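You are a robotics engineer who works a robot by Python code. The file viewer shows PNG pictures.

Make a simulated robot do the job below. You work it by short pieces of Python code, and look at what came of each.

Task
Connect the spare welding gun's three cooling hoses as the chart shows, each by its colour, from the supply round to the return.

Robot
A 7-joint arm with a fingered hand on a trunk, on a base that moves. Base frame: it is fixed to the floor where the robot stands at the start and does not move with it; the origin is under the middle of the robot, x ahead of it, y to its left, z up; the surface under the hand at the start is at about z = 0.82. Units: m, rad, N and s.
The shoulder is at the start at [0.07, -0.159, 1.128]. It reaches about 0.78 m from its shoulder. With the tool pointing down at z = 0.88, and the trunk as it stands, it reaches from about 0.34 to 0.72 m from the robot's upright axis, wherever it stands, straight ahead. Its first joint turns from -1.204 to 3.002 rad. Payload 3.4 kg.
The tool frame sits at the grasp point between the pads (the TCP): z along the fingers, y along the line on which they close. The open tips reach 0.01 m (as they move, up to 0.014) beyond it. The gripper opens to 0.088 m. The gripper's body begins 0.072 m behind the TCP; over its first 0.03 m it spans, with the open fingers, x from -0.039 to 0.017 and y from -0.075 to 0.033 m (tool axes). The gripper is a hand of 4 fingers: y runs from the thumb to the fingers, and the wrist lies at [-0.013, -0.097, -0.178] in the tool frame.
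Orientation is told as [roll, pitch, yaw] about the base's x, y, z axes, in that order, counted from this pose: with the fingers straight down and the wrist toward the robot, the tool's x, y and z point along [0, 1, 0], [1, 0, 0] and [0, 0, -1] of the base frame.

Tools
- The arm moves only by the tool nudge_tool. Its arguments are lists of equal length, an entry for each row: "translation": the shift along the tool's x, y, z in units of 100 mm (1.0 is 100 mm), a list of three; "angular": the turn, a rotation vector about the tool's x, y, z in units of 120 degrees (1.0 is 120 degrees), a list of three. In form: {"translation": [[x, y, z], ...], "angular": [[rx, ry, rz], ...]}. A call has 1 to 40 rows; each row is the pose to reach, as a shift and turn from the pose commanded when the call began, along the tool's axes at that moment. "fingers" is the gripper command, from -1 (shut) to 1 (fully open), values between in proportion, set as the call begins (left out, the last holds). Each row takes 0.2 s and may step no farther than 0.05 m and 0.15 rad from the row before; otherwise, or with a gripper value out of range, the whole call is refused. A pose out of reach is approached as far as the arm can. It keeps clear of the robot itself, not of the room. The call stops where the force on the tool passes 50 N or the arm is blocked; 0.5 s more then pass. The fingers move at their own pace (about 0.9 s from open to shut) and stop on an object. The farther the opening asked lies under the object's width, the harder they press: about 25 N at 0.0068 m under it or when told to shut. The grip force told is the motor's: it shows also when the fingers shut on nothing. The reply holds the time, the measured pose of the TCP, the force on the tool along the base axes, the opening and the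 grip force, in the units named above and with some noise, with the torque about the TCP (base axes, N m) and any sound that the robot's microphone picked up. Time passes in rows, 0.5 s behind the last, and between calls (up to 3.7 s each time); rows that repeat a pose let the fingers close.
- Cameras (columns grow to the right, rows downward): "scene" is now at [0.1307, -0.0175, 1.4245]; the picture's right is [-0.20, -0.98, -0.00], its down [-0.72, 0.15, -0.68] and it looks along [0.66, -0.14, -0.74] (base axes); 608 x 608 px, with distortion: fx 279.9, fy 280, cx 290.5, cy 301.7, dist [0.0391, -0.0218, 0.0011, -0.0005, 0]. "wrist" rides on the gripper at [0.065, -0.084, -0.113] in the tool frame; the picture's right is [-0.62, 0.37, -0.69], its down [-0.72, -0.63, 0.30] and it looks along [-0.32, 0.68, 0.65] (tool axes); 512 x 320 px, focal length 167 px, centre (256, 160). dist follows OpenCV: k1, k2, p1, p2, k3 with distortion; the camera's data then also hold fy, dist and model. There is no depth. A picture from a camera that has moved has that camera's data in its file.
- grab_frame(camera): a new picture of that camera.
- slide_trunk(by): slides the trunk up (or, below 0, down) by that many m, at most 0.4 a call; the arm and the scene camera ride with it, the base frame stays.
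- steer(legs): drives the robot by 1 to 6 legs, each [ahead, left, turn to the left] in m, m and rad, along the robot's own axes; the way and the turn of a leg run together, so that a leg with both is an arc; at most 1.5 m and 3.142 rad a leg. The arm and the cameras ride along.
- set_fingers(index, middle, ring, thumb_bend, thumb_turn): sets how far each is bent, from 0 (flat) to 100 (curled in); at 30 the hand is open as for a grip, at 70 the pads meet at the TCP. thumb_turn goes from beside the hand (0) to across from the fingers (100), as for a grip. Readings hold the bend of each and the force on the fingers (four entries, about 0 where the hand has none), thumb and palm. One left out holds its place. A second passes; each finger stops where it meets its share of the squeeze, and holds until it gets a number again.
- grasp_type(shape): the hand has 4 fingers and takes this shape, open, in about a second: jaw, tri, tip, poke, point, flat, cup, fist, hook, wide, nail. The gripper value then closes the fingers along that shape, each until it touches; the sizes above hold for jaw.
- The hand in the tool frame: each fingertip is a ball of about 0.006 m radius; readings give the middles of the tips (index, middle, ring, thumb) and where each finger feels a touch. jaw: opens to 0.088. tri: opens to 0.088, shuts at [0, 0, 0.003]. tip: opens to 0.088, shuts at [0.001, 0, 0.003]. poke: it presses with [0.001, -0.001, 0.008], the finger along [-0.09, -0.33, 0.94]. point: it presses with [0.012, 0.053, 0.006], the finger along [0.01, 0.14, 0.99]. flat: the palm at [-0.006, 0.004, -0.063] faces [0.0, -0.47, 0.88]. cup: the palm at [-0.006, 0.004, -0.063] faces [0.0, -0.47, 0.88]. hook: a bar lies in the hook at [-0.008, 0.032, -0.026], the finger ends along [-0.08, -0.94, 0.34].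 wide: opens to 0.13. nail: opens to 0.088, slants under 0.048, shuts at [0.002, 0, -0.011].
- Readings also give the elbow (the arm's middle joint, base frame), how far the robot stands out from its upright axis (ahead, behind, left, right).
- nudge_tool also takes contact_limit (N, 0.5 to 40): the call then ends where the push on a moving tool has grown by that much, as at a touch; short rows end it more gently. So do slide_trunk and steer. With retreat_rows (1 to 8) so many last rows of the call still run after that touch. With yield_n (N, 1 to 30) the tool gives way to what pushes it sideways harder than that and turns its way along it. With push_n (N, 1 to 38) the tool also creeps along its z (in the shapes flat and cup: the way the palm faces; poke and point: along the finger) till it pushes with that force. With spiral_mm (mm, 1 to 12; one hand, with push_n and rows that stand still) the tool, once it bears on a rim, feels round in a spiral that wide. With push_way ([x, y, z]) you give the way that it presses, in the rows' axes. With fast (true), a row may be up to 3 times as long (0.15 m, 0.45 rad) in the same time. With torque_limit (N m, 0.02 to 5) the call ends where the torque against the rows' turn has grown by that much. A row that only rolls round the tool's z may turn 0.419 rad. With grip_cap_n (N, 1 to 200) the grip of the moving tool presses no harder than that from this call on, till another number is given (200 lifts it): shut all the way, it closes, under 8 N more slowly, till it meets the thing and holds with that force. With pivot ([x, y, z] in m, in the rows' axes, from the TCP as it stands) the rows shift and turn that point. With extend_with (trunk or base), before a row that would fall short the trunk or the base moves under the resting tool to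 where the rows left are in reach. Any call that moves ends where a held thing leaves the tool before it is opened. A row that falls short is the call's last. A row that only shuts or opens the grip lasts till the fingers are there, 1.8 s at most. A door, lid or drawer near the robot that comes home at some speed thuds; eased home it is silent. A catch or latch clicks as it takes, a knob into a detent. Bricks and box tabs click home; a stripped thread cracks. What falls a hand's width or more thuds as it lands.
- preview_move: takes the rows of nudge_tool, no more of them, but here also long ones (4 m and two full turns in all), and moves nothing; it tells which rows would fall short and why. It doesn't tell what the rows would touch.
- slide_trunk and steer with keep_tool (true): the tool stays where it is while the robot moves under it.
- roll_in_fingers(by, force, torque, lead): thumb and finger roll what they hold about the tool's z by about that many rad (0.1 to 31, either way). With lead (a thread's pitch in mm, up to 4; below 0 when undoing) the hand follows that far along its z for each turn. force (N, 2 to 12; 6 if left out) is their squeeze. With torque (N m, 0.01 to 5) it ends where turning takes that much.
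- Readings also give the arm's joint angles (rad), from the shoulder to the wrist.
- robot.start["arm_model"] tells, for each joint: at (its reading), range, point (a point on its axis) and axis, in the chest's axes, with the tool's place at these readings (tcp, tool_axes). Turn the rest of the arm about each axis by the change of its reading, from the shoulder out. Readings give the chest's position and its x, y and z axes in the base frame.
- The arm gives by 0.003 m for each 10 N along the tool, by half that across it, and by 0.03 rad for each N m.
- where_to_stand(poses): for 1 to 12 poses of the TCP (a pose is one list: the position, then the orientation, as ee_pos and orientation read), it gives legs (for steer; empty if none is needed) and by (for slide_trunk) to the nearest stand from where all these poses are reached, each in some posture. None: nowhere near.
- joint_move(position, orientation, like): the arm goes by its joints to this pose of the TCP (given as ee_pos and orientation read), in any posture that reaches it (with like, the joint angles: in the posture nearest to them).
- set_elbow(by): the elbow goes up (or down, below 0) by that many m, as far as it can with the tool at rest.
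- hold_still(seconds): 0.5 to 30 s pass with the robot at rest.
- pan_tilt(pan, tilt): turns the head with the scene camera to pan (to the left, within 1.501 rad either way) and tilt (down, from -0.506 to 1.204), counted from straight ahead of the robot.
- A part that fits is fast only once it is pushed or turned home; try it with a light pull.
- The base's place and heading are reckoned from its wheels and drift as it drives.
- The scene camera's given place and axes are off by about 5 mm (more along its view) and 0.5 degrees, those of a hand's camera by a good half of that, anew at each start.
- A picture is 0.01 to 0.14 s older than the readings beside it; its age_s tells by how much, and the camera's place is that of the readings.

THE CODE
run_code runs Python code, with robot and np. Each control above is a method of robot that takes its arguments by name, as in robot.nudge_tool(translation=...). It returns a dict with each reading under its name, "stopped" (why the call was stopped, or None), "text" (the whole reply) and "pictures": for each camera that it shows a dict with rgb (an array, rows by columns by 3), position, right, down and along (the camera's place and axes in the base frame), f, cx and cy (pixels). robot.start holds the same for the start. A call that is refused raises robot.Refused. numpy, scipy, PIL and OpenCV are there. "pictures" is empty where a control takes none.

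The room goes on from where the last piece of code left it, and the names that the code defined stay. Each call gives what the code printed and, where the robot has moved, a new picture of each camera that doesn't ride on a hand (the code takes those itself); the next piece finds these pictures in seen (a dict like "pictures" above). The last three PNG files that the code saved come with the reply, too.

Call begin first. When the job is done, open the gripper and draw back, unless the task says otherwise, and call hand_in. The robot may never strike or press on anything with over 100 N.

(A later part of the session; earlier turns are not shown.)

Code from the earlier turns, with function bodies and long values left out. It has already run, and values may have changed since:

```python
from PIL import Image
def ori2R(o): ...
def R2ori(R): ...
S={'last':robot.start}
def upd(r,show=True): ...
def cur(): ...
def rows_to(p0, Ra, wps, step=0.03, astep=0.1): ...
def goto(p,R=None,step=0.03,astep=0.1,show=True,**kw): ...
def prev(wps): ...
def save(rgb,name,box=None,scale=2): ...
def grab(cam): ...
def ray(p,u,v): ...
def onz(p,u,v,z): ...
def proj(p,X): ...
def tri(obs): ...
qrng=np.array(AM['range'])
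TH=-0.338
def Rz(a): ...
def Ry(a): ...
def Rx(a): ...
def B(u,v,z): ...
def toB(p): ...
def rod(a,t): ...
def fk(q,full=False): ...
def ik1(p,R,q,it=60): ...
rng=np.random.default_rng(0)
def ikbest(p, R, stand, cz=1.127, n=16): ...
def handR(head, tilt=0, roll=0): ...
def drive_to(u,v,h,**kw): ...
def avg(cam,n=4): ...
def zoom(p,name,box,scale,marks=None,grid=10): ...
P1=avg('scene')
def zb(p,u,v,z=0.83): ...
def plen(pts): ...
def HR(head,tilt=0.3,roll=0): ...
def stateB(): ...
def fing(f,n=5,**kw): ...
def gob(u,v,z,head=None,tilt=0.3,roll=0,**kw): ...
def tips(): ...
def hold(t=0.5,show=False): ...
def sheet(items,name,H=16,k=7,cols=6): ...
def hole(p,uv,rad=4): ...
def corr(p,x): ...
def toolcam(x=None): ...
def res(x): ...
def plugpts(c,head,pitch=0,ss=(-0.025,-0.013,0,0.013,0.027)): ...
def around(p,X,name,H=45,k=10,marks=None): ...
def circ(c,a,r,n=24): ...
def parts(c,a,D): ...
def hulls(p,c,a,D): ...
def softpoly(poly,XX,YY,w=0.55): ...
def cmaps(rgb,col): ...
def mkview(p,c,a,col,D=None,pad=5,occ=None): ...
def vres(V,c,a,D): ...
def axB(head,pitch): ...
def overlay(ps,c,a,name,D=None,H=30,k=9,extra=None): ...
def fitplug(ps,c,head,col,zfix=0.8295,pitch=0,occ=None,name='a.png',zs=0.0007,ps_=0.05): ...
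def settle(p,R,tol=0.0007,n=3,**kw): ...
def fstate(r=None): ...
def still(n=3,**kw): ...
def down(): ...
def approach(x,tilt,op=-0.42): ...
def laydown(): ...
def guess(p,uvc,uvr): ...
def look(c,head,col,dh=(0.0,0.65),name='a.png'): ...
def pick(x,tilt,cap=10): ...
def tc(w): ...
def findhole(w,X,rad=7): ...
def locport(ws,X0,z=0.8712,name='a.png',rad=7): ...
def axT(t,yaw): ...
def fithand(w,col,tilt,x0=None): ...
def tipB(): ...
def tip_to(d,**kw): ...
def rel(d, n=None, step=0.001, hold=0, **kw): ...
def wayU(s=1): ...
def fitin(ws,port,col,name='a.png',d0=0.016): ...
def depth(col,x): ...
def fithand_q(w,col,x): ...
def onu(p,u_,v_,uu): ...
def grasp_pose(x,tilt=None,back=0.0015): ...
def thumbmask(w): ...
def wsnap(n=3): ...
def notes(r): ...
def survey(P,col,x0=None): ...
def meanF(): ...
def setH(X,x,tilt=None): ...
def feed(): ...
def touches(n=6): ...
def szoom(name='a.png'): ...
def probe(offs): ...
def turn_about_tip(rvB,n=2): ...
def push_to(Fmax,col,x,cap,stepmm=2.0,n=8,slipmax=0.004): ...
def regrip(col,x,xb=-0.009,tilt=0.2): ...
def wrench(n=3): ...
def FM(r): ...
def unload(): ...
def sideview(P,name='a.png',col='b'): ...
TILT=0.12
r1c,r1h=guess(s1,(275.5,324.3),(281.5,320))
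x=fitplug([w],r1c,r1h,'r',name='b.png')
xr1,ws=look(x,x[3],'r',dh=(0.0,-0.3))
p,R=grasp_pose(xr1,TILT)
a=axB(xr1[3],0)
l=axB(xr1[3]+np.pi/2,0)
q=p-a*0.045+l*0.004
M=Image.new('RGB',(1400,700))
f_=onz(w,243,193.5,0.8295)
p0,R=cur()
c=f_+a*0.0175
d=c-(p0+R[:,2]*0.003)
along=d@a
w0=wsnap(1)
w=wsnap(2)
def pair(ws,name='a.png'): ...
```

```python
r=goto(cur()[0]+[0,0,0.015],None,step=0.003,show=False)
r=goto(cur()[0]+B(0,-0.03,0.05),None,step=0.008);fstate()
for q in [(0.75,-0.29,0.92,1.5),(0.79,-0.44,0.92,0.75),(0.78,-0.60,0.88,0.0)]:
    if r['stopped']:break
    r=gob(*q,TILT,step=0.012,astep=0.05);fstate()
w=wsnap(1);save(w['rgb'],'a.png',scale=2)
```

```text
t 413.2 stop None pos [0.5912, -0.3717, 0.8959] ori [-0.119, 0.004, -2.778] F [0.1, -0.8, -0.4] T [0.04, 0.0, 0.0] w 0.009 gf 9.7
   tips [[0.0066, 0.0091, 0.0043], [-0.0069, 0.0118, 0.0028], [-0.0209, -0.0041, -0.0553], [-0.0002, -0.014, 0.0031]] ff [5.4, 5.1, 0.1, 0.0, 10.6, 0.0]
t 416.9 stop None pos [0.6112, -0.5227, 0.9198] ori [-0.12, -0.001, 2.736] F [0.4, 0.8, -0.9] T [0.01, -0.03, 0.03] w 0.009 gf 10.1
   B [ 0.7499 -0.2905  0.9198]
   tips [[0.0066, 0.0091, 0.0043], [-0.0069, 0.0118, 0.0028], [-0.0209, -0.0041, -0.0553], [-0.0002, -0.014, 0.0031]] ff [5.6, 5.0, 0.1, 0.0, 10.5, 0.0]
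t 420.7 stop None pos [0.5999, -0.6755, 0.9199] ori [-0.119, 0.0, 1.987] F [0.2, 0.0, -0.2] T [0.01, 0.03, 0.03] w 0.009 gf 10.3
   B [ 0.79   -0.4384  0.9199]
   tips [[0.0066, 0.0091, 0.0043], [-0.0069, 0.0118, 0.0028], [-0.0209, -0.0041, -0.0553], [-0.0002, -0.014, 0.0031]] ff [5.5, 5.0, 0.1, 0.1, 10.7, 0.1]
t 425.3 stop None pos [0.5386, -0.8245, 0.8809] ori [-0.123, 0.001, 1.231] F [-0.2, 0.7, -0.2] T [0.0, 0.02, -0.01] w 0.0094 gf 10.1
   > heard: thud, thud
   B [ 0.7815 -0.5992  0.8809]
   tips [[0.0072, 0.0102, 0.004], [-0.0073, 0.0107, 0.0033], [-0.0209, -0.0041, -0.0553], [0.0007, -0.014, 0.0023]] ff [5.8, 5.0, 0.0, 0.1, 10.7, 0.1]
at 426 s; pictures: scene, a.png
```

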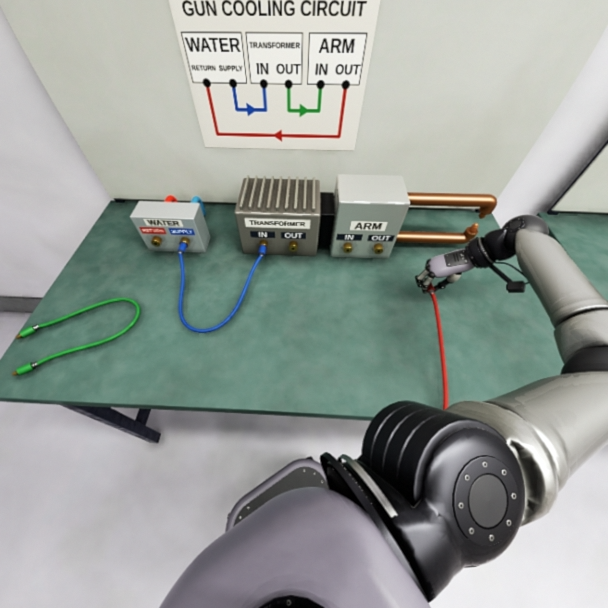

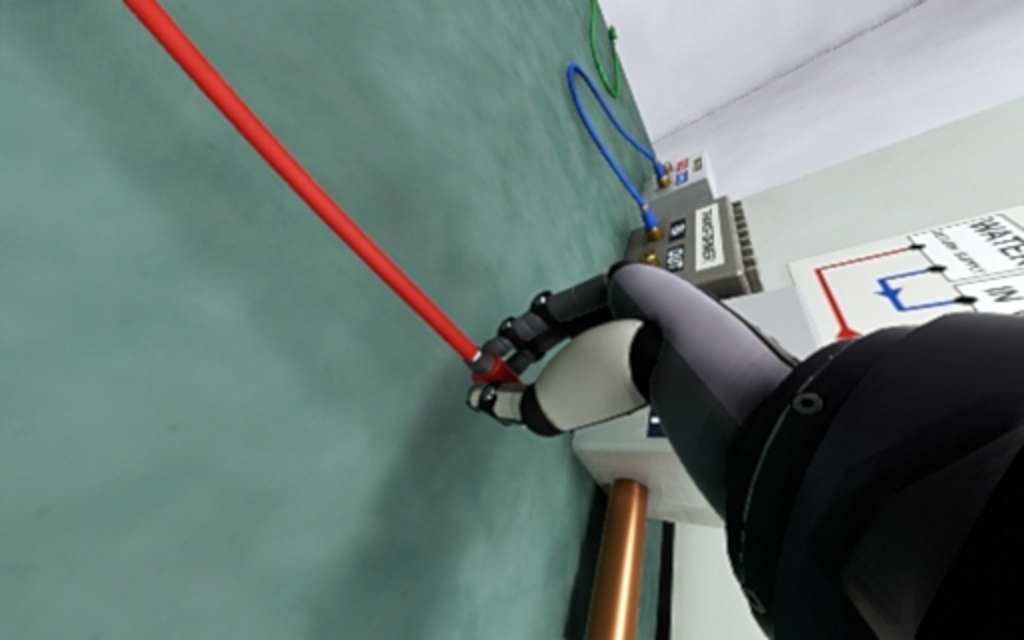

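```python
r=hold(1.0,True);notes(r);print(meanF(),r['trunk travel left (down, up)'],r['stands out'],r['joint angles']);fstate()
r=upd(robot.pan_tilt(pan=-1.0,tilt=1.2))
s1=avg('scene',2);save(s1['rgb'],'a.png',scale=1.8)
```

```text
t 430.3 stop None pos [0.5386, -0.8245, 0.8809] ori [-0.123, 0.001, 1.231] F [-0.3, 0.0, 0.1] T [0.0, -0.01, -0.01] w 0.0093 gf 9.6
[-0.7548  0.1269 -0.51  ] [-0.753, 0.087] [0.341, 0.257, 0.252, 0.679] [2.107, 1.925, 1.065, 1.278, -1.093, -1.429, -1.67]
   tips [[0.0068, 0.0089, 0.0041], [-0.0073, 0.0107, 0.0033], [-0.0223, -0.0031, -0.0546], [-0.0007, -0.0139, 0.003]] ff [6.6, 4.9, 0.1, 0.1, 11.5, 0.0]
t 432.3 stop None pos [0.5386, -0.8245, 0.8809] ori [-0.123, 0.001, 1.231] F [-1.4, 0.7, -0.7] T [-0.01, 0.01, 0.01] w 0.0088 gf 10.5
at 433 s; pictures: scene, a.png
```

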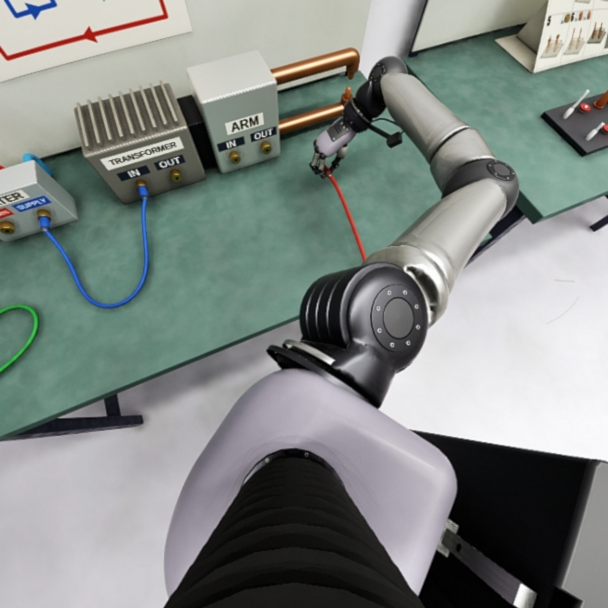

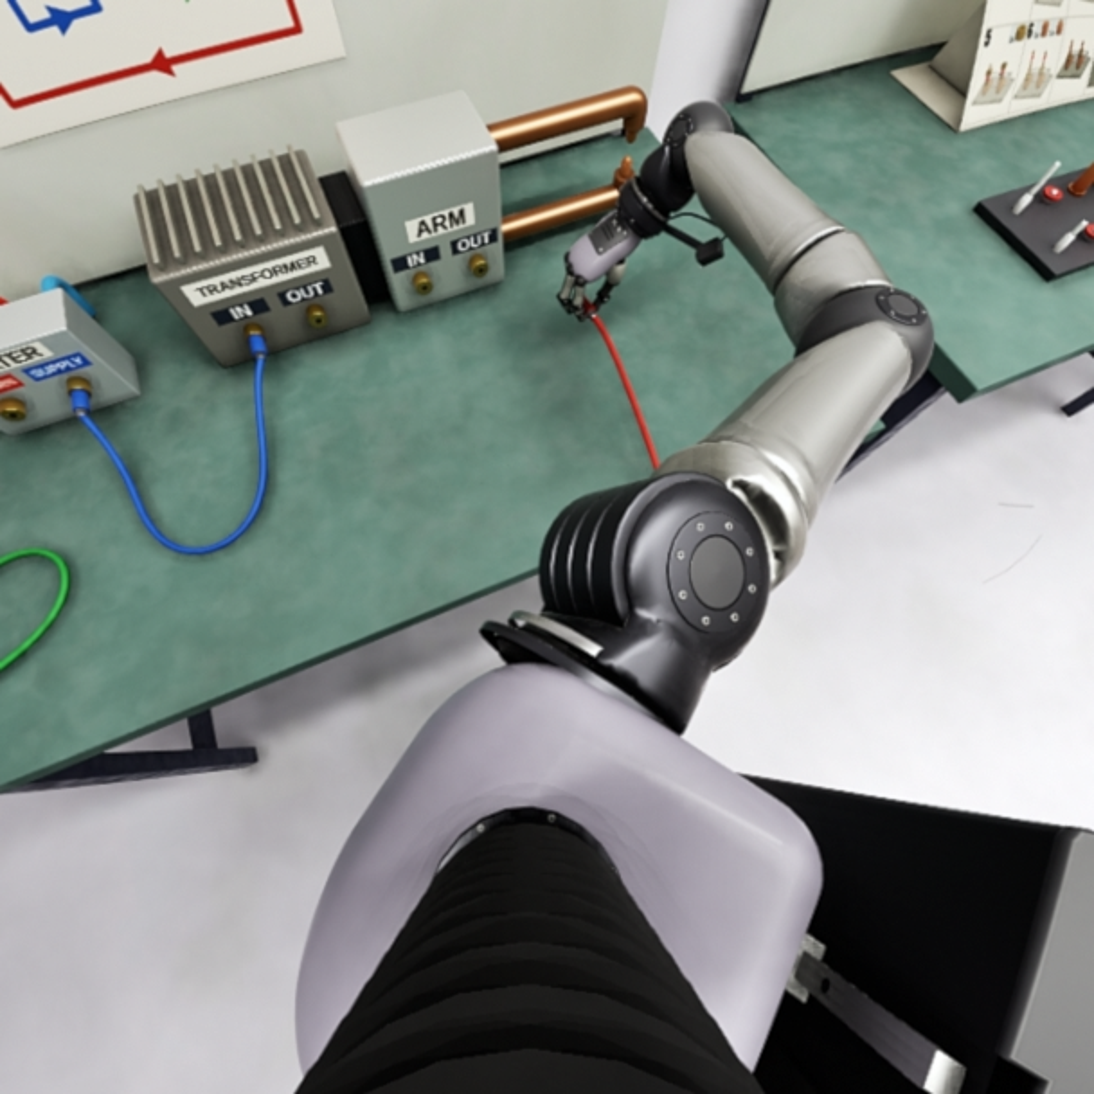

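```python
sp=seen['scene']
print('right corner',zb(s1,491,238,0.82),'edge',zb(s1,0,437,0.82),zb(s1,298,315,0.82))
def upR(az,th): return Rz(az)@Ry(-th)@Rz(-0.5)@handR(0,np.pi/2,0)
def ikbest2(p,R,stand,cz,n=14):
    Rb=Rz(stand[2]);pc=Rb.T@(np.array(p)-[stand[0],stand[1],cz]);Rc=Rb.T@R
    out=[]
    for k in range(n):
        q0=np.array([2.4,0.8,1.0,0.8,-1.0,0,-1.5])+rng.normal(size=7)*np.array([.5,.6,1,.4,1.2,.6,1.0])
        q,pts=ik1(pc,Rc,np.clip(q0,qrng[:,0],qrng[:,1]))
        if q is None: continue
        out.append((round(float(np.minimum(q-qrng[:,0],qrng[:,1]-q).min()),2),q.round(2).tolist()))
    return max(out) if out else None
for h in (0.6,1.0):
  st=(0.222,-0.6,h);sh=np.array(st[:2])+(Rz(h)@[0.07,-0.159,0])[:2];print('shoulder',sh)
  for z in (1.8,1.88,1.93):
    for th in (0.5,0.8,1.05):
        print(h,z,th,ikbest2([0.60,sh[1],z],upR(0,th),st,1.214))
```

```text
right corner [ 0.4917 -0.911   0.82  ] edge [0.4893 0.196  0.82  ] [ 0.4922 -0.4066  0.82  ]
shoulder [ 0.3696 -0.6917]
0.6 1.8 0.5 (0.21, [2.76, 0.61, 2.1, 1.22, -2.56, -1.46, -1.29])
0.6 1.8 0.8 (0.3, [2.67, 0.82, 2.05, 1.51, 0.51, 1.18, 1.97])
0.6 1.8 1.05 (0.09, [2.8, 0.99, 1.72, 1.63, -2.77, -0.86, -0.9])
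0.6 1.88 0.5 None
0.6 1.88 0.8 (0.19, [2.78, 0.52, 2.1, 0.95, -2.63, -1.01, -1.4])
0.6 1.88 1.05 (0.12, [2.65, 0.66, 2.11, 1.16, -2.74, -0.77, -1.3])
0.6 1.93 0.5 None
0.6 1.93 0.8 None
0.6 1.93 1.05 (0.22, [2.74, -0.14, -2.27, 0.67, -0.53, 0.58, 0.62])
shoulder [ 0.3936 -0.627 ]
1.0 1.8 0.5 (0.23, [2.69, 0.53, 2.34, 1.23, 0.08, 1.63, 1.54])
1.0 1.8 0.8 (0.02, [2.95, 0.88, 1.75, 1.53, -2.72, -1.3, -1.29])
1.0 1.8 1.05 (0.22, [2.74, 1.02, 1.93, 1.67, 0.29, 1.05, 1.81])
1.0 1.88 0.5 None
1.0 1.88 0.8 (0.13, [2.73, -0.27, -2.36, 0.97, -1.05, 0.8, 0.7])
1.0 1.88 1.05 (0.13, [2.6, -0.27, -2.39, 1.19, -0.53, 0.74, 0.26])
1.0 1.93 0.5 None
1.0 1.93 0.8 None
1.0 1.93 1.05 (0.16, [2.81, -0.15, -2.26, 0.73, -0.79, 0.54, 0.44])
at 433 s; pictures: none, as the robot has not moved
```

```python
from scipy.optimize import minimize
def top(h,z,umin,u0=0.222,m=0.25):
    Rb=Rz(h)
    def pose(q):
        p,R=fk(q);return Rb@p+[u0,0,1.214],Rb@R
    cost=lambda q:-(pose(q)[1]@axT(0.12,0))[2]+0.003*np.sum((q-[2.4,1,1.4,0.8,-1.5,-0.8,-1.5])**2)
    cons=[{'type':'ineq','fun':lambda q:(pose(q)[0][2]-z)*10},{'type':'ineq','fun':lambda q:(pose(q)[0][0]-umin)*10}]
    s=minimize(cost,[2.6,0.6,1.8,0.8,-2,-0.8,-1.4],bounds=list(zip(qrng[:,0]+m,qrng[:,1]-m)),constraints=cons,method='SLSQP')
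    p,R=pose(s.x);print(h,z,s.success,'q',s.x.round(2),'p',p.round(3),'plug',(R@axT(0.12,0)).round(2),'d',(R@[0.064,0.478,0.876]).round(2));return s.x,p,R
for h in (0.6,1.0):
    for z in (1.85,1.9,1.94):
        top(h,z,0.60)
```

```text
0.6 1.85 True q [ 2.72  0.21  2.32  0.53 -1.94 -0.95 -1.55] p [0.6   0.123 1.85 ] plug [-0.24 -0.3   0.92] d [0.57 0.71 0.42]
0.6 1.9 True q [ 2.72  0.21  2.32  0.53 -2.17 -0.69 -1.54] p [0.6   0.079 1.9  ] plug [-0.48 -0.41  0.77] d [0.57 0.49 0.66]
0.6 1.94 True q [ 2.72  0.23  2.32  0.48 -2.61 -0.41 -1.58] p [ 0.6   -0.003  1.94 ] plug [-0.81 -0.22  0.54] d [0.48 0.14 0.87]
1.0 1.85 True q [ 2.72  0.23  2.32  0.53 -2.38 -1.02 -1.52] p [0.6   0.218 1.85 ] plug [-0.25 -0.29  0.92] d [0.6  0.68 0.42]
1.0 1.9 True q [ 2.72  0.23  2.32  0.52 -2.61 -0.76 -1.53] p [0.6   0.172 1.9  ] plug [-0.5  -0.39  0.77] d [0.59 0.46 0.67]
1.0 1.94 True q [ 2.72  0.28  2.32  0.48 -2.61 -0.39 -1.7 ] p [0.6   0.116 1.94 ] plug [-0.73 -0.45  0.52] d [0.41 0.26 0.88]
at 433 s; pictures: none, as the robot has not moved
```

```python
print('feet',zb(P1,232,507,0.0),zb(P1,527,508,0.0))
def top(h,z,umin,vmax=1,u0=0.222,m=0.25):
    Rb=Rz(h)
    def pose(q):
        p,R=fk(q);return Rb@p+[u0,0,1.214],Rb@R
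    cost=lambda q:-(pose(q)[1]@axT(0.12,0))[2]+0.003*np.sum((q-[2.4,1,1.4,0.8,-1.5,-0.8,-1.5])**2)
    cons=[{'type':'ineq','fun':lambda q:(pose(q)[0][2]-z)*10},{'type':'ineq','fun':lambda q:(pose(q)[0][0]-umin)*10},{'type':'ineq','fun':lambda q:(vmax-pose(q)[0][1])*10}]
    s=minimize(cost,[2.6,0.6,1.8,0.8,-2,-0.8,-1.4],bounds=list(zip(qrng[:,0]+m,qrng[:,1]-m)),constraints=cons,method='SLSQP')
    p,R=pose(s.x);print(h,z,s.success,'q',s.x.round(2),'p',p.round(3),'plug',(R@axT(0.12,0)).round(2),'d',(R@[0.064,0.478,0.876]).round(2));return s.x,p,R
for h in (0.3,0.6):
    for z in (1.85,1.9,1.94):
        top(h,z,0.60,-0.15)
```

```text
feet [0.5446 0.3423 0.    ] [ 0.544  -0.8723  0.    ]
0.3 1.85 True q [ 2.72  0.28  2.32  0.55 -2.61 -1.06 -1.55] p [ 0.654 -0.15   1.85 ] plug [-0.38  0.04  0.92] d [ 0.9  -0.1   0.42]
0.3 1.9 True q [ 2.72  0.29  2.32  0.55 -2.61 -0.76 -1.59] p [ 0.623 -0.15   1.9  ] plug [-0.64  0.07  0.77] d [ 0.74 -0.07  0.67]
0.3 1.94 True q [ 2.72  0.24  2.32  0.39 -2.61 -0.3  -1.73] p [ 0.6  -0.15  1.94] plug [-0.85  0.14  0.5 ] d [ 0.46 -0.07  0.88]
0.6 1.85 True q [ 2.72  0.51  2.32  0.64 -2.61 -0.98 -1.74] p [ 0.711 -0.15   1.85 ] plug [-0.48  0.    0.88] d [0.86 0.01 0.51]
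0.6 1.9 True q [ 2.72  0.49  2.32  0.62 -2.61 -0.66 -1.82] p [ 0.672 -0.15   1.9  ] plug [-0.72  0.04  0.69] d [ 0.66 -0.03  0.75]
0.6 1.94 True q [ 2.72  0.47  2.32  0.6  -2.61 -0.31 -2.02] p [ 0.607 -0.15   1.94 ] plug [-0.9   0.19  0.39] d [ 0.35 -0.08  0.94]
at 433 s; pictures: none, as the robot has not moved
```

```python
def RB(R): return Rz(TH)@R
wps=[(B(0.75,-0.58,1.03),HR(-0.1,0.55)),(B(0.73,-0.54,1.22),HR(-0.3,1.05)),(B(0.73,-0.49,1.42),RB(upR(0,0.0))),(B(0.73,-0.47,1.62),RB(upR(0,0.15)))]
prev(wps)
r=upd(robot.pan_tilt(pan=-0.9,tilt=0.8),False)
r=goto(*wps[0],step=0.012,astep=0.04,grip_cap_n=12,fingers=-1);fstate();w0=wsnap(1)
if not r['stopped']:
    r=goto(*wps[1],step=0.012,astep=0.04);fstate();print(r['joint angles'])
w=wsnap(1);pair([w0,w]);save(w['rgb'],'b.png')
```

```text
every row is in reach
fingertips at the last pose, as now bent (base frame): [[0.543, -0.683, 1.614], [0.541, -0.68, 1.628], [0.491, -0.645, 1.634], [0.524, -0.697, 1.619]]
t 441.0 stop None pos [0.5142, -0.7973, 1.0304] ori [-0.552, 0.002, 1.129] F [-0.2, 0.7, -0.9] T [0.01, -0.01, -0.03] w 0.0079 gf 11.8
   tips [[0.0068, 0.0089, 0.0041], [-0.007, 0.0108, 0.0036], [-0.0223, -0.0031, -0.0546], [-0.0004, -0.0139, 0.0029]] ff [6.9, 5.2, 0.0, 0.1, 12.2, 0.0]
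t 445.0 stop None pos [0.5097, -0.7501, 1.2197] ori [-1.048, 0.001, 0.936] F [-0.1, -0.4, -0.5] T [-0.02, 0.02, 0.0] w 0.0079 gf 12.0
   tips [[0.0068, 0.0089, 0.0041], [-0.007, 0.0108, 0.0036], [-0.0223, -0.0031, -0.0546], [-0.0004, -0.0139, 0.0029]] ff [6.8, 5.6, 0.1, 0.1, 12.2, 0.0]
[2.138, 2.096, 2.047, 2.162, -1.525, -1.403, -1.021]
at 445 s; pictures: scene, a.png, b.png
```

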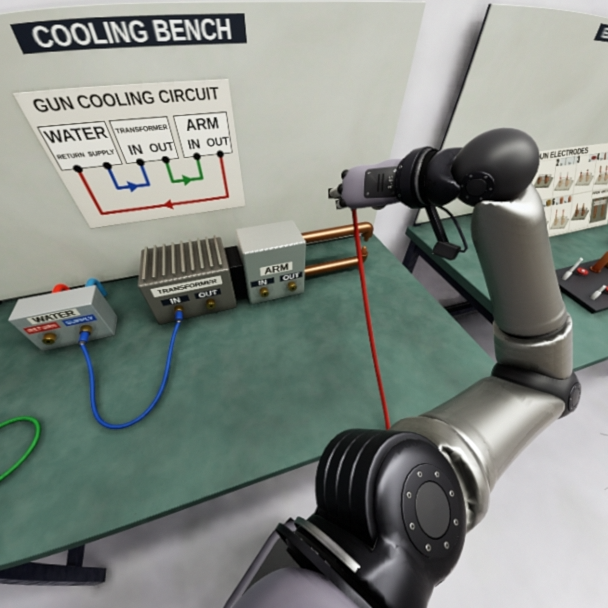

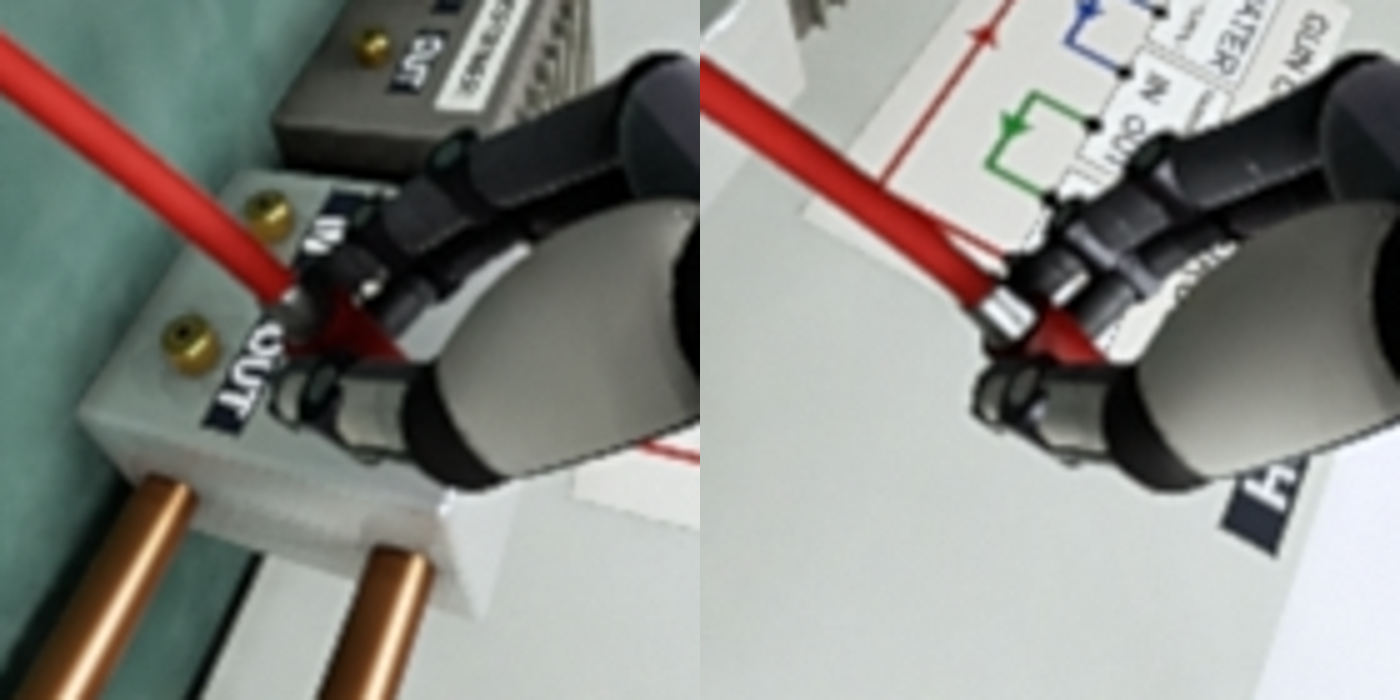

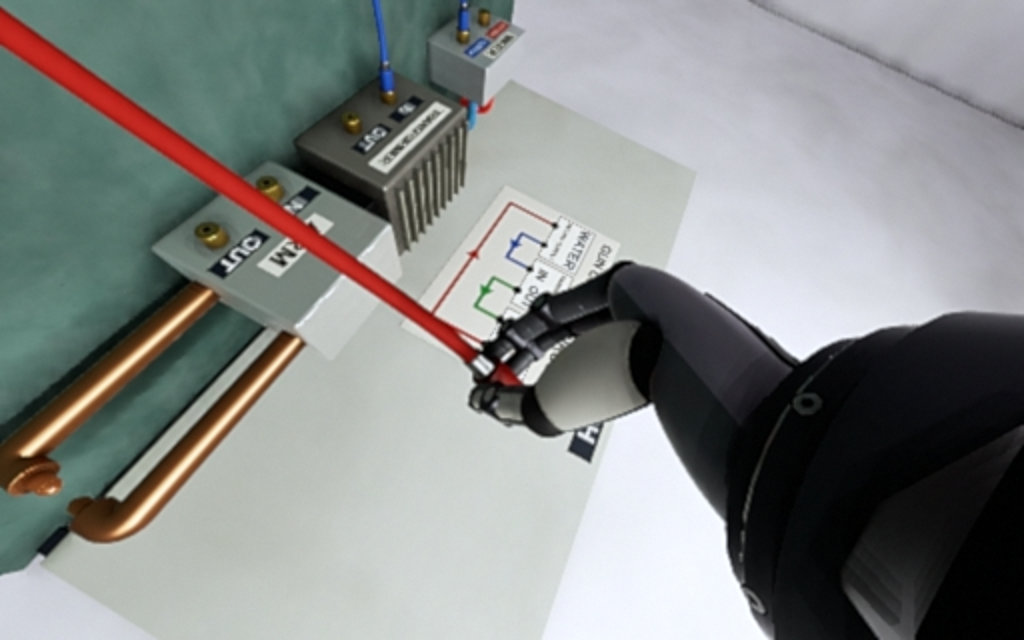

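```python
r=upd(robot.slide_trunk(by=float(S['last']['trunk travel left (down, up)'][1])-0.002));notes(r);fstate();print(r['trunk travel left (down, up)'],r['chest position'])
r=goto(B(0.74,-0.50,1.46),HR(-0.45,1.35),step=0.012,astep=0.04);fstate();print(r['joint angles'])
if not r['stopped']:
    r=goto(B(0.74,-0.47,1.62),RB(upR(0,0.0)),step=0.012,astep=0.04);fstate();print(r['joint angles'],r['trunk travel left (down, up)'])
r=upd(robot.pan_tilt(pan=-0.9,tilt=1.0),False)
w=wsnap(1);save(w['rgb'],'b.png')
```

```text
t 450.3 stop None pos [0.5096, -0.7507, 1.3054] ori [-1.048, 0.001, 0.936] F [0.0, -0.2, -0.3] T [0.02, 0.0, -0.03] w 0.0083 gf 11.9
   tips [[0.0068, 0.0089, 0.0041], [-0.0075, 0.0103, 0.0031], [-0.0223, -0.0031, -0.0546], [-0.0004, -0.0139, 0.0029]] ff [6.9, 6.0, 0.0, 0.0, 12.8, 0.0]
[-0.838, 0.002] [0.1057, -0.3801, 1.2145]
t 453.7 stop None pos [0.5329, -0.7179, 1.4587] ori [-1.348, -0.004, 0.783] F [0.4, 0.7, -0.4] T [0.0, 0.0, 0.01] w 0.0083 gf 12.1
   tips [[0.0068, 0.0089, 0.0041], [-0.0077, 0.0102, 0.004], [-0.0223, -0.0031, -0.0546], [-0.0004, -0.0139, 0.0029]] ff [6.8, 6.0, 0.0, 0.1, 12.8, 0.0]
[2.14, 1.55, 2.302, 2.004, -1.965, -1.67, -0.918]
t 457.1 stop None pos [0.542, -0.6879, 1.6205] ori [-1.574, 0.001, 0.73] F [0.7, -0.3, -0.3] T [-0.02, -0.03, 0.0] w 0.0084 gf 11.9
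   tips [[0.0084, 0.0081, 0.0043], [-0.008, 0.0118, 0.0033], [-0.0223, -0.0031, -0.0546], [-0.0004, -0.0139, 0.0029]] ff [8.1, 5.4, 0.1, 0.0, 13.5, 0.1]
[2.538, 1.045, 2.068, 1.529, -2.279, -1.703, -1.175] [-0.837, 0.003]
at 458 s; pictures: scene, b.png
```

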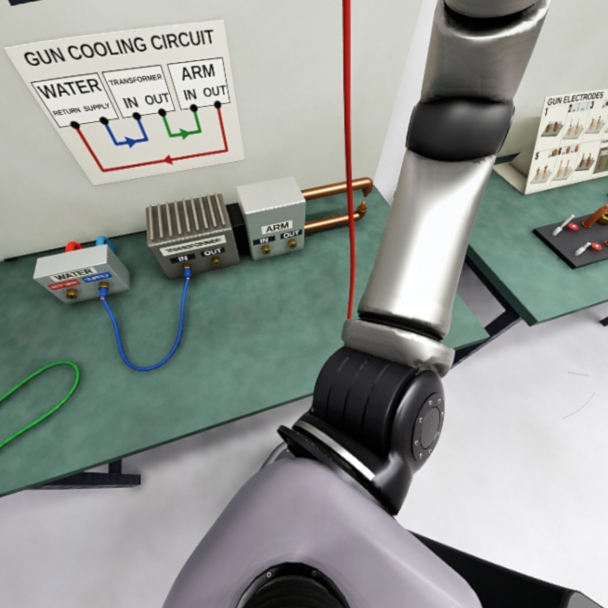

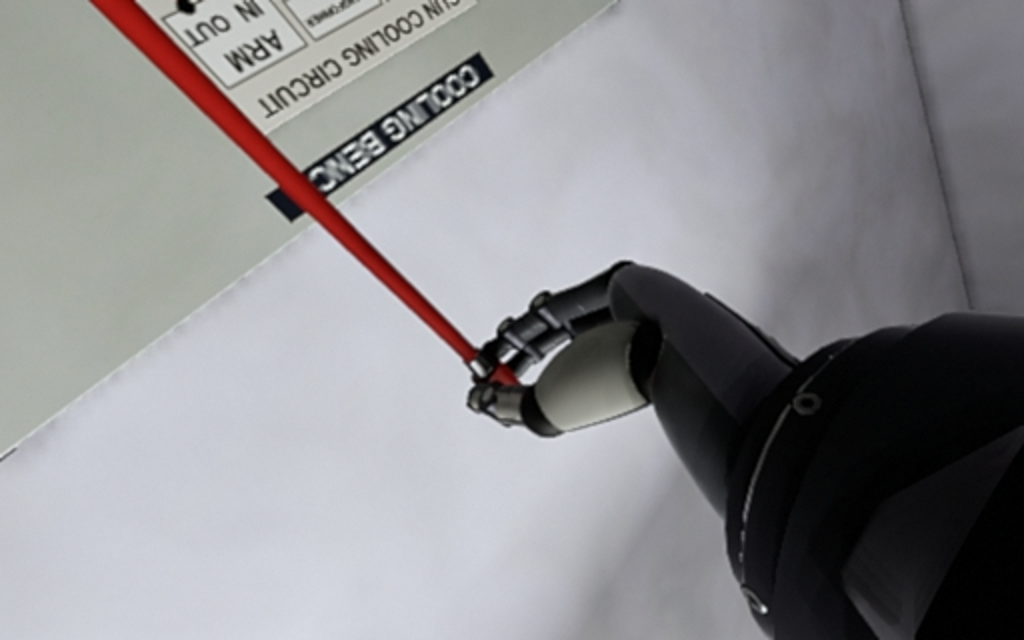

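```python
r=drive_to(0.222,-0.45,0.6);fstate()
r=drive_to(0.222,-0.58,0.6);fstate()
r=hold(2);notes(r)
v0=toB(cur()[0])[1];print(toB(cur()[0]))
wps=[(B(0.735,v0,1.76),RB(upR(0,0.25))),(B(0.70,v0,1.85),RB(upR(0,0.55))),(B(0.67,v0,1.90),RB(upR(0,0.87))),(B(0.62,v0+0.03,1.935),RB(upR(0,1.1)))]
prev(wps)
r=goto(*wps[0],step=0.01,astep=0.03);fstate();print(r['joint angles'],meanF())
```

```text
t 460.6 stop None pos [0.4984, -0.8156, 1.6219] ori [-1.574, -0.001, 0.73] F [0.1, -0.4, -1.0] T [0.01, 0.0, 0.03] w 0.0091 gf 11.8
stand [ 0.225 -0.453] 0.602
   tips [[0.0077, 0.0082, 0.0032], [-0.0074, 0.0096, 0.0036], [-0.0223, -0.0031, -0.0546], [-0.0002, -0.0153, 0.0033]] ff [7.9, 5.2, 0.0, 0.0, 13.0, 0.0]
t 462.7 stop None pos [0.4533, -0.9315, 1.6221] ori [-1.575, 0.002, 0.729] F [0.3, 0.4, 0.2] T [0.01, -0.01, 0.01] w 0.0092 gf 12.0
stand [ 0.219 -0.583] 0.599
   tips [[0.0077, 0.0082, 0.0032], [-0.0069, 0.0109, 0.0035], [-0.0223, -0.0031, -0.0546], [-0.0002, -0.0153, 0.0033]] ff [7.7, 5.3, 0.0, 0.0, 13.1, 0.1]
[ 0.7362 -0.7292  1.6221]
every row is in reach
fingertips at the last pose, as now bent (base frame): [[0.364, -0.862, 1.937], [0.352, -0.856, 1.944], [0.32, -0.827, 1.9], [0.346, -0.877, 1.93]]
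t 468.8 stop None pos [0.4525, -0.9321, 1.7595] ori [-1.796, -0.115, 0.749] F [-1.1, -0.1, -0.6] T [0.02, 0.03, -0.03] w 0.009 gf 12.3
   tips [[0.0077, 0.0082, 0.0032], [-0.0066, 0.0107, 0.0031], [-0.0223, -0.0031, -0.0546], [0.0, -0.0148, 0.0035]] ff [7.5, 4.8, 0.0, 0.0, 12.5, 0.1]
[2.726, 0.714, 2.014, 0.953, -2.403, -1.354, -1.428] [-0.2211  0.1767 -0.83  ]
at 469 s; pictures: scene
```

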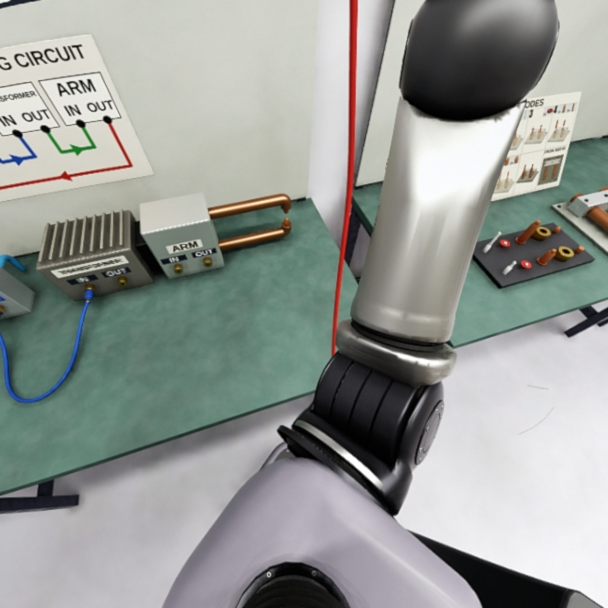

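```python
r=goto(B(0.70,v0,1.83),RB(upR(0,0.5)),step=0.006,astep=0.02,contact_limit=3.5);fstate();print(r['joint angles'])
sa=grab('scene');w0=wsnap(1)
if not r['stopped']:
    r=goto(B(0.675,v0,1.875),RB(upR(0,0.72)),step=0.004,astep=0.015,contact_limit=3.5);fstate();print(r['joint angles'])
sb=grab('scene');w=wsnap(1);pair([w0,w])
M=Image.new('RGB',(1200,900))
for j,q_ in enumerate((sa,sb)):M.paste(Image.fromarray(q_['rgb']).crop((220,140,420,440)).resize((600,900),Image.BICUBIC),(600*j,0))
M.save('b.png')
```

```text
t 473.0 stop None pos [0.4174, -0.919, 1.8292] ori [-2.014, -0.236, 0.787] F [-0.2, -0.7, 0.3] T [0.0, 0.02, -0.01] w 0.0081 gf 11.7
   tips [[0.0077, 0.0082, 0.0032], [-0.0066, 0.0107, 0.0031], [-0.0223, -0.0031, -0.0546], [0.0, -0.0148, 0.0035]] ff [8.2, 4.8, 0.1, 0.0, 13.1, 0.0]
[2.798, 0.6, 2.03, 0.787, -2.447, -1.114, -1.51]
t 477.0 stop None pos [0.3959, -0.9126, 1.8761] ori [-2.23, -0.321, 0.84] F [-0.1, 0.3, -0.1] T [0.0, 0.0, -0.01] w 0.0081 gf 12.0
   tips [[0.0077, 0.0082, 0.0032], [-0.0066, 0.0107, 0.0031], [-0.0223, -0.0031, -0.0546], [0.0, -0.0148, 0.0035]] ff [8.1, 4.7, 0.0, 0.0, 13.1, 0.1]
[2.808, 0.546, 2.07, 0.691, -2.47, -0.873, -1.597]
at 477 s; pictures: scene, a.png, b.png
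```

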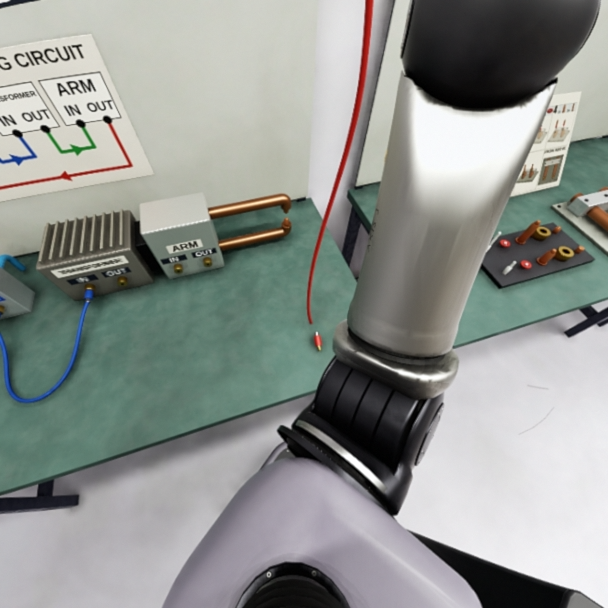

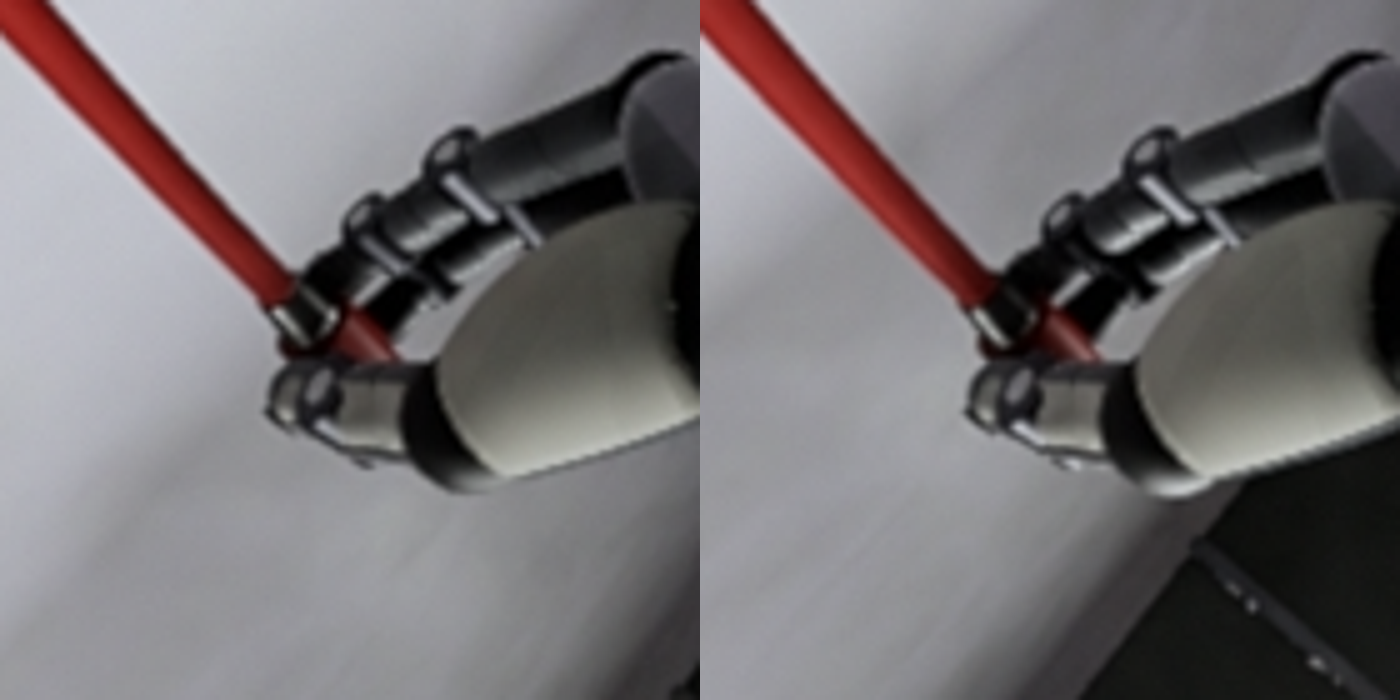

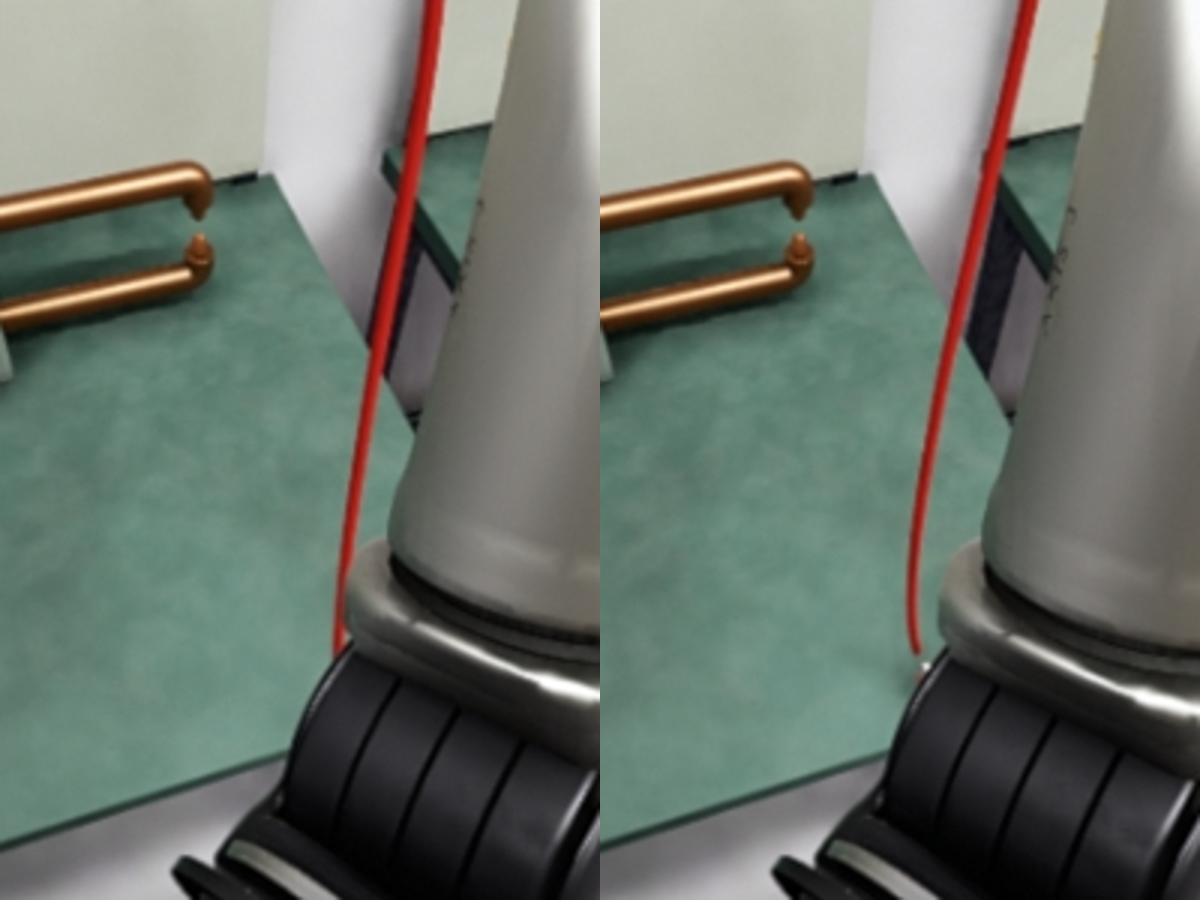

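```python
ims=[]
for i in range(6):
    r=hold(0.7);notes(r);ims.append(grab('scene'))
M=Image.new('RGB',(1440,640))
for j,q_ in enumerate(ims):M.paste(Image.fromarray(q_['rgb']).crop((280,230,340,390)).resize((240,640),Image.BICUBIC),(240*j,0))
M.save('b.png');fstate()
```

```text
tips [[0.0057, 0.0104, 0.0037], [-0.0076, 0.0115, 0.0042], [-0.0223, -0.0031, -0.0546], [0.0002, -0.0144, 0.0024]] ff [7.8, 5.9, 0.1, 0.0, 13.9, 0.0]
at 484 s; pictures: scene, b.png
```

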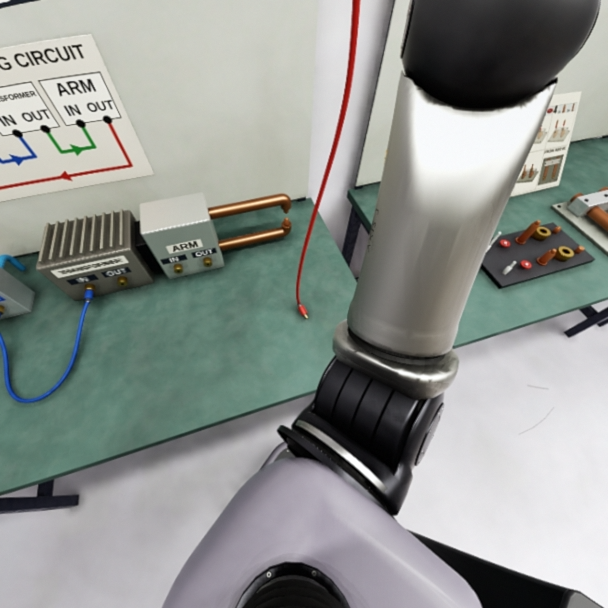

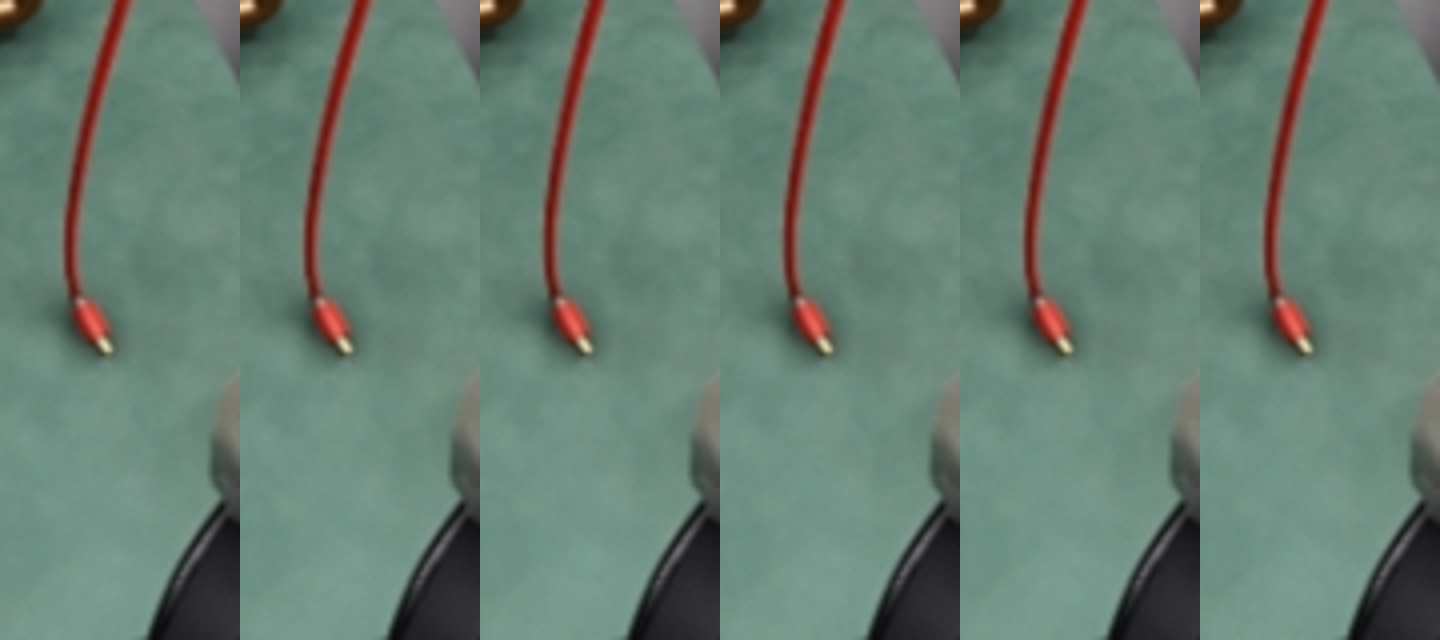

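```python
s1=seen['scene'];print(zb(s1,306.5,317,0.824),zb(s1,299.5,304,0.84))
r=goto(B(0.665,v0+0.02,1.895),RB(upR(0,0.82)),step=0.004,astep=0.015);hold(1);sa=grab('scene')
r=goto(B(0.65,v0+0.14,1.885),RB(upR(0.25,0.75)),step=0.006,astep=0.015);hold(1);sb=grab('scene');fstate();print(r['joint angles'])
def spair(ss,box,name='b.png',k=4):
    w_,h_=(box[2]-box[0])*k,(box[3]-box[1])*k;M=Image.new('RGB',(w_*len(ss),h_))
    for j,q_ in enumerate(ss):M.paste(Image.fromarray(q_['rgb']).crop(box).resize((w_,h_),Image.BICUBIC),(w_*j,0))
    M.save(name)
spair([sa,sb],(200,200,350,400))
```

```text
[ 0.6857 -0.7313  0.824 ] [ 0.7225 -0.7226  0.84  ]
t 486.8 stop None pos [0.3915, -0.8882, 1.8935] ori [-2.323, -0.354, 0.88] F [0.2, -0.2, -1.2] T [0.0, 0.05, 0.03] w 0.0088 gf 12.3
t 492.5 stop None pos [0.4184, -0.7708, 1.8861] ori [-2.255, -0.331, 1.096] F [0.0, 0.8, -0.7] T [0.03, 0.03, 0.0] w 0.0079 gf 11.6
   tips [[0.0061, 0.0092, 0.0046], [-0.0078, 0.0109, 0.0045], [-0.0223, -0.0031, -0.0546], [0.0002, -0.0144, 0.0024]] ff [6.9, 5.5, 0.1, 0.1, 12.7, 0.1]
[2.745, 0.368, 2.056, 0.672, -2.438, -0.806, -1.363]
at 494 s; pictures: scene, b.png
```

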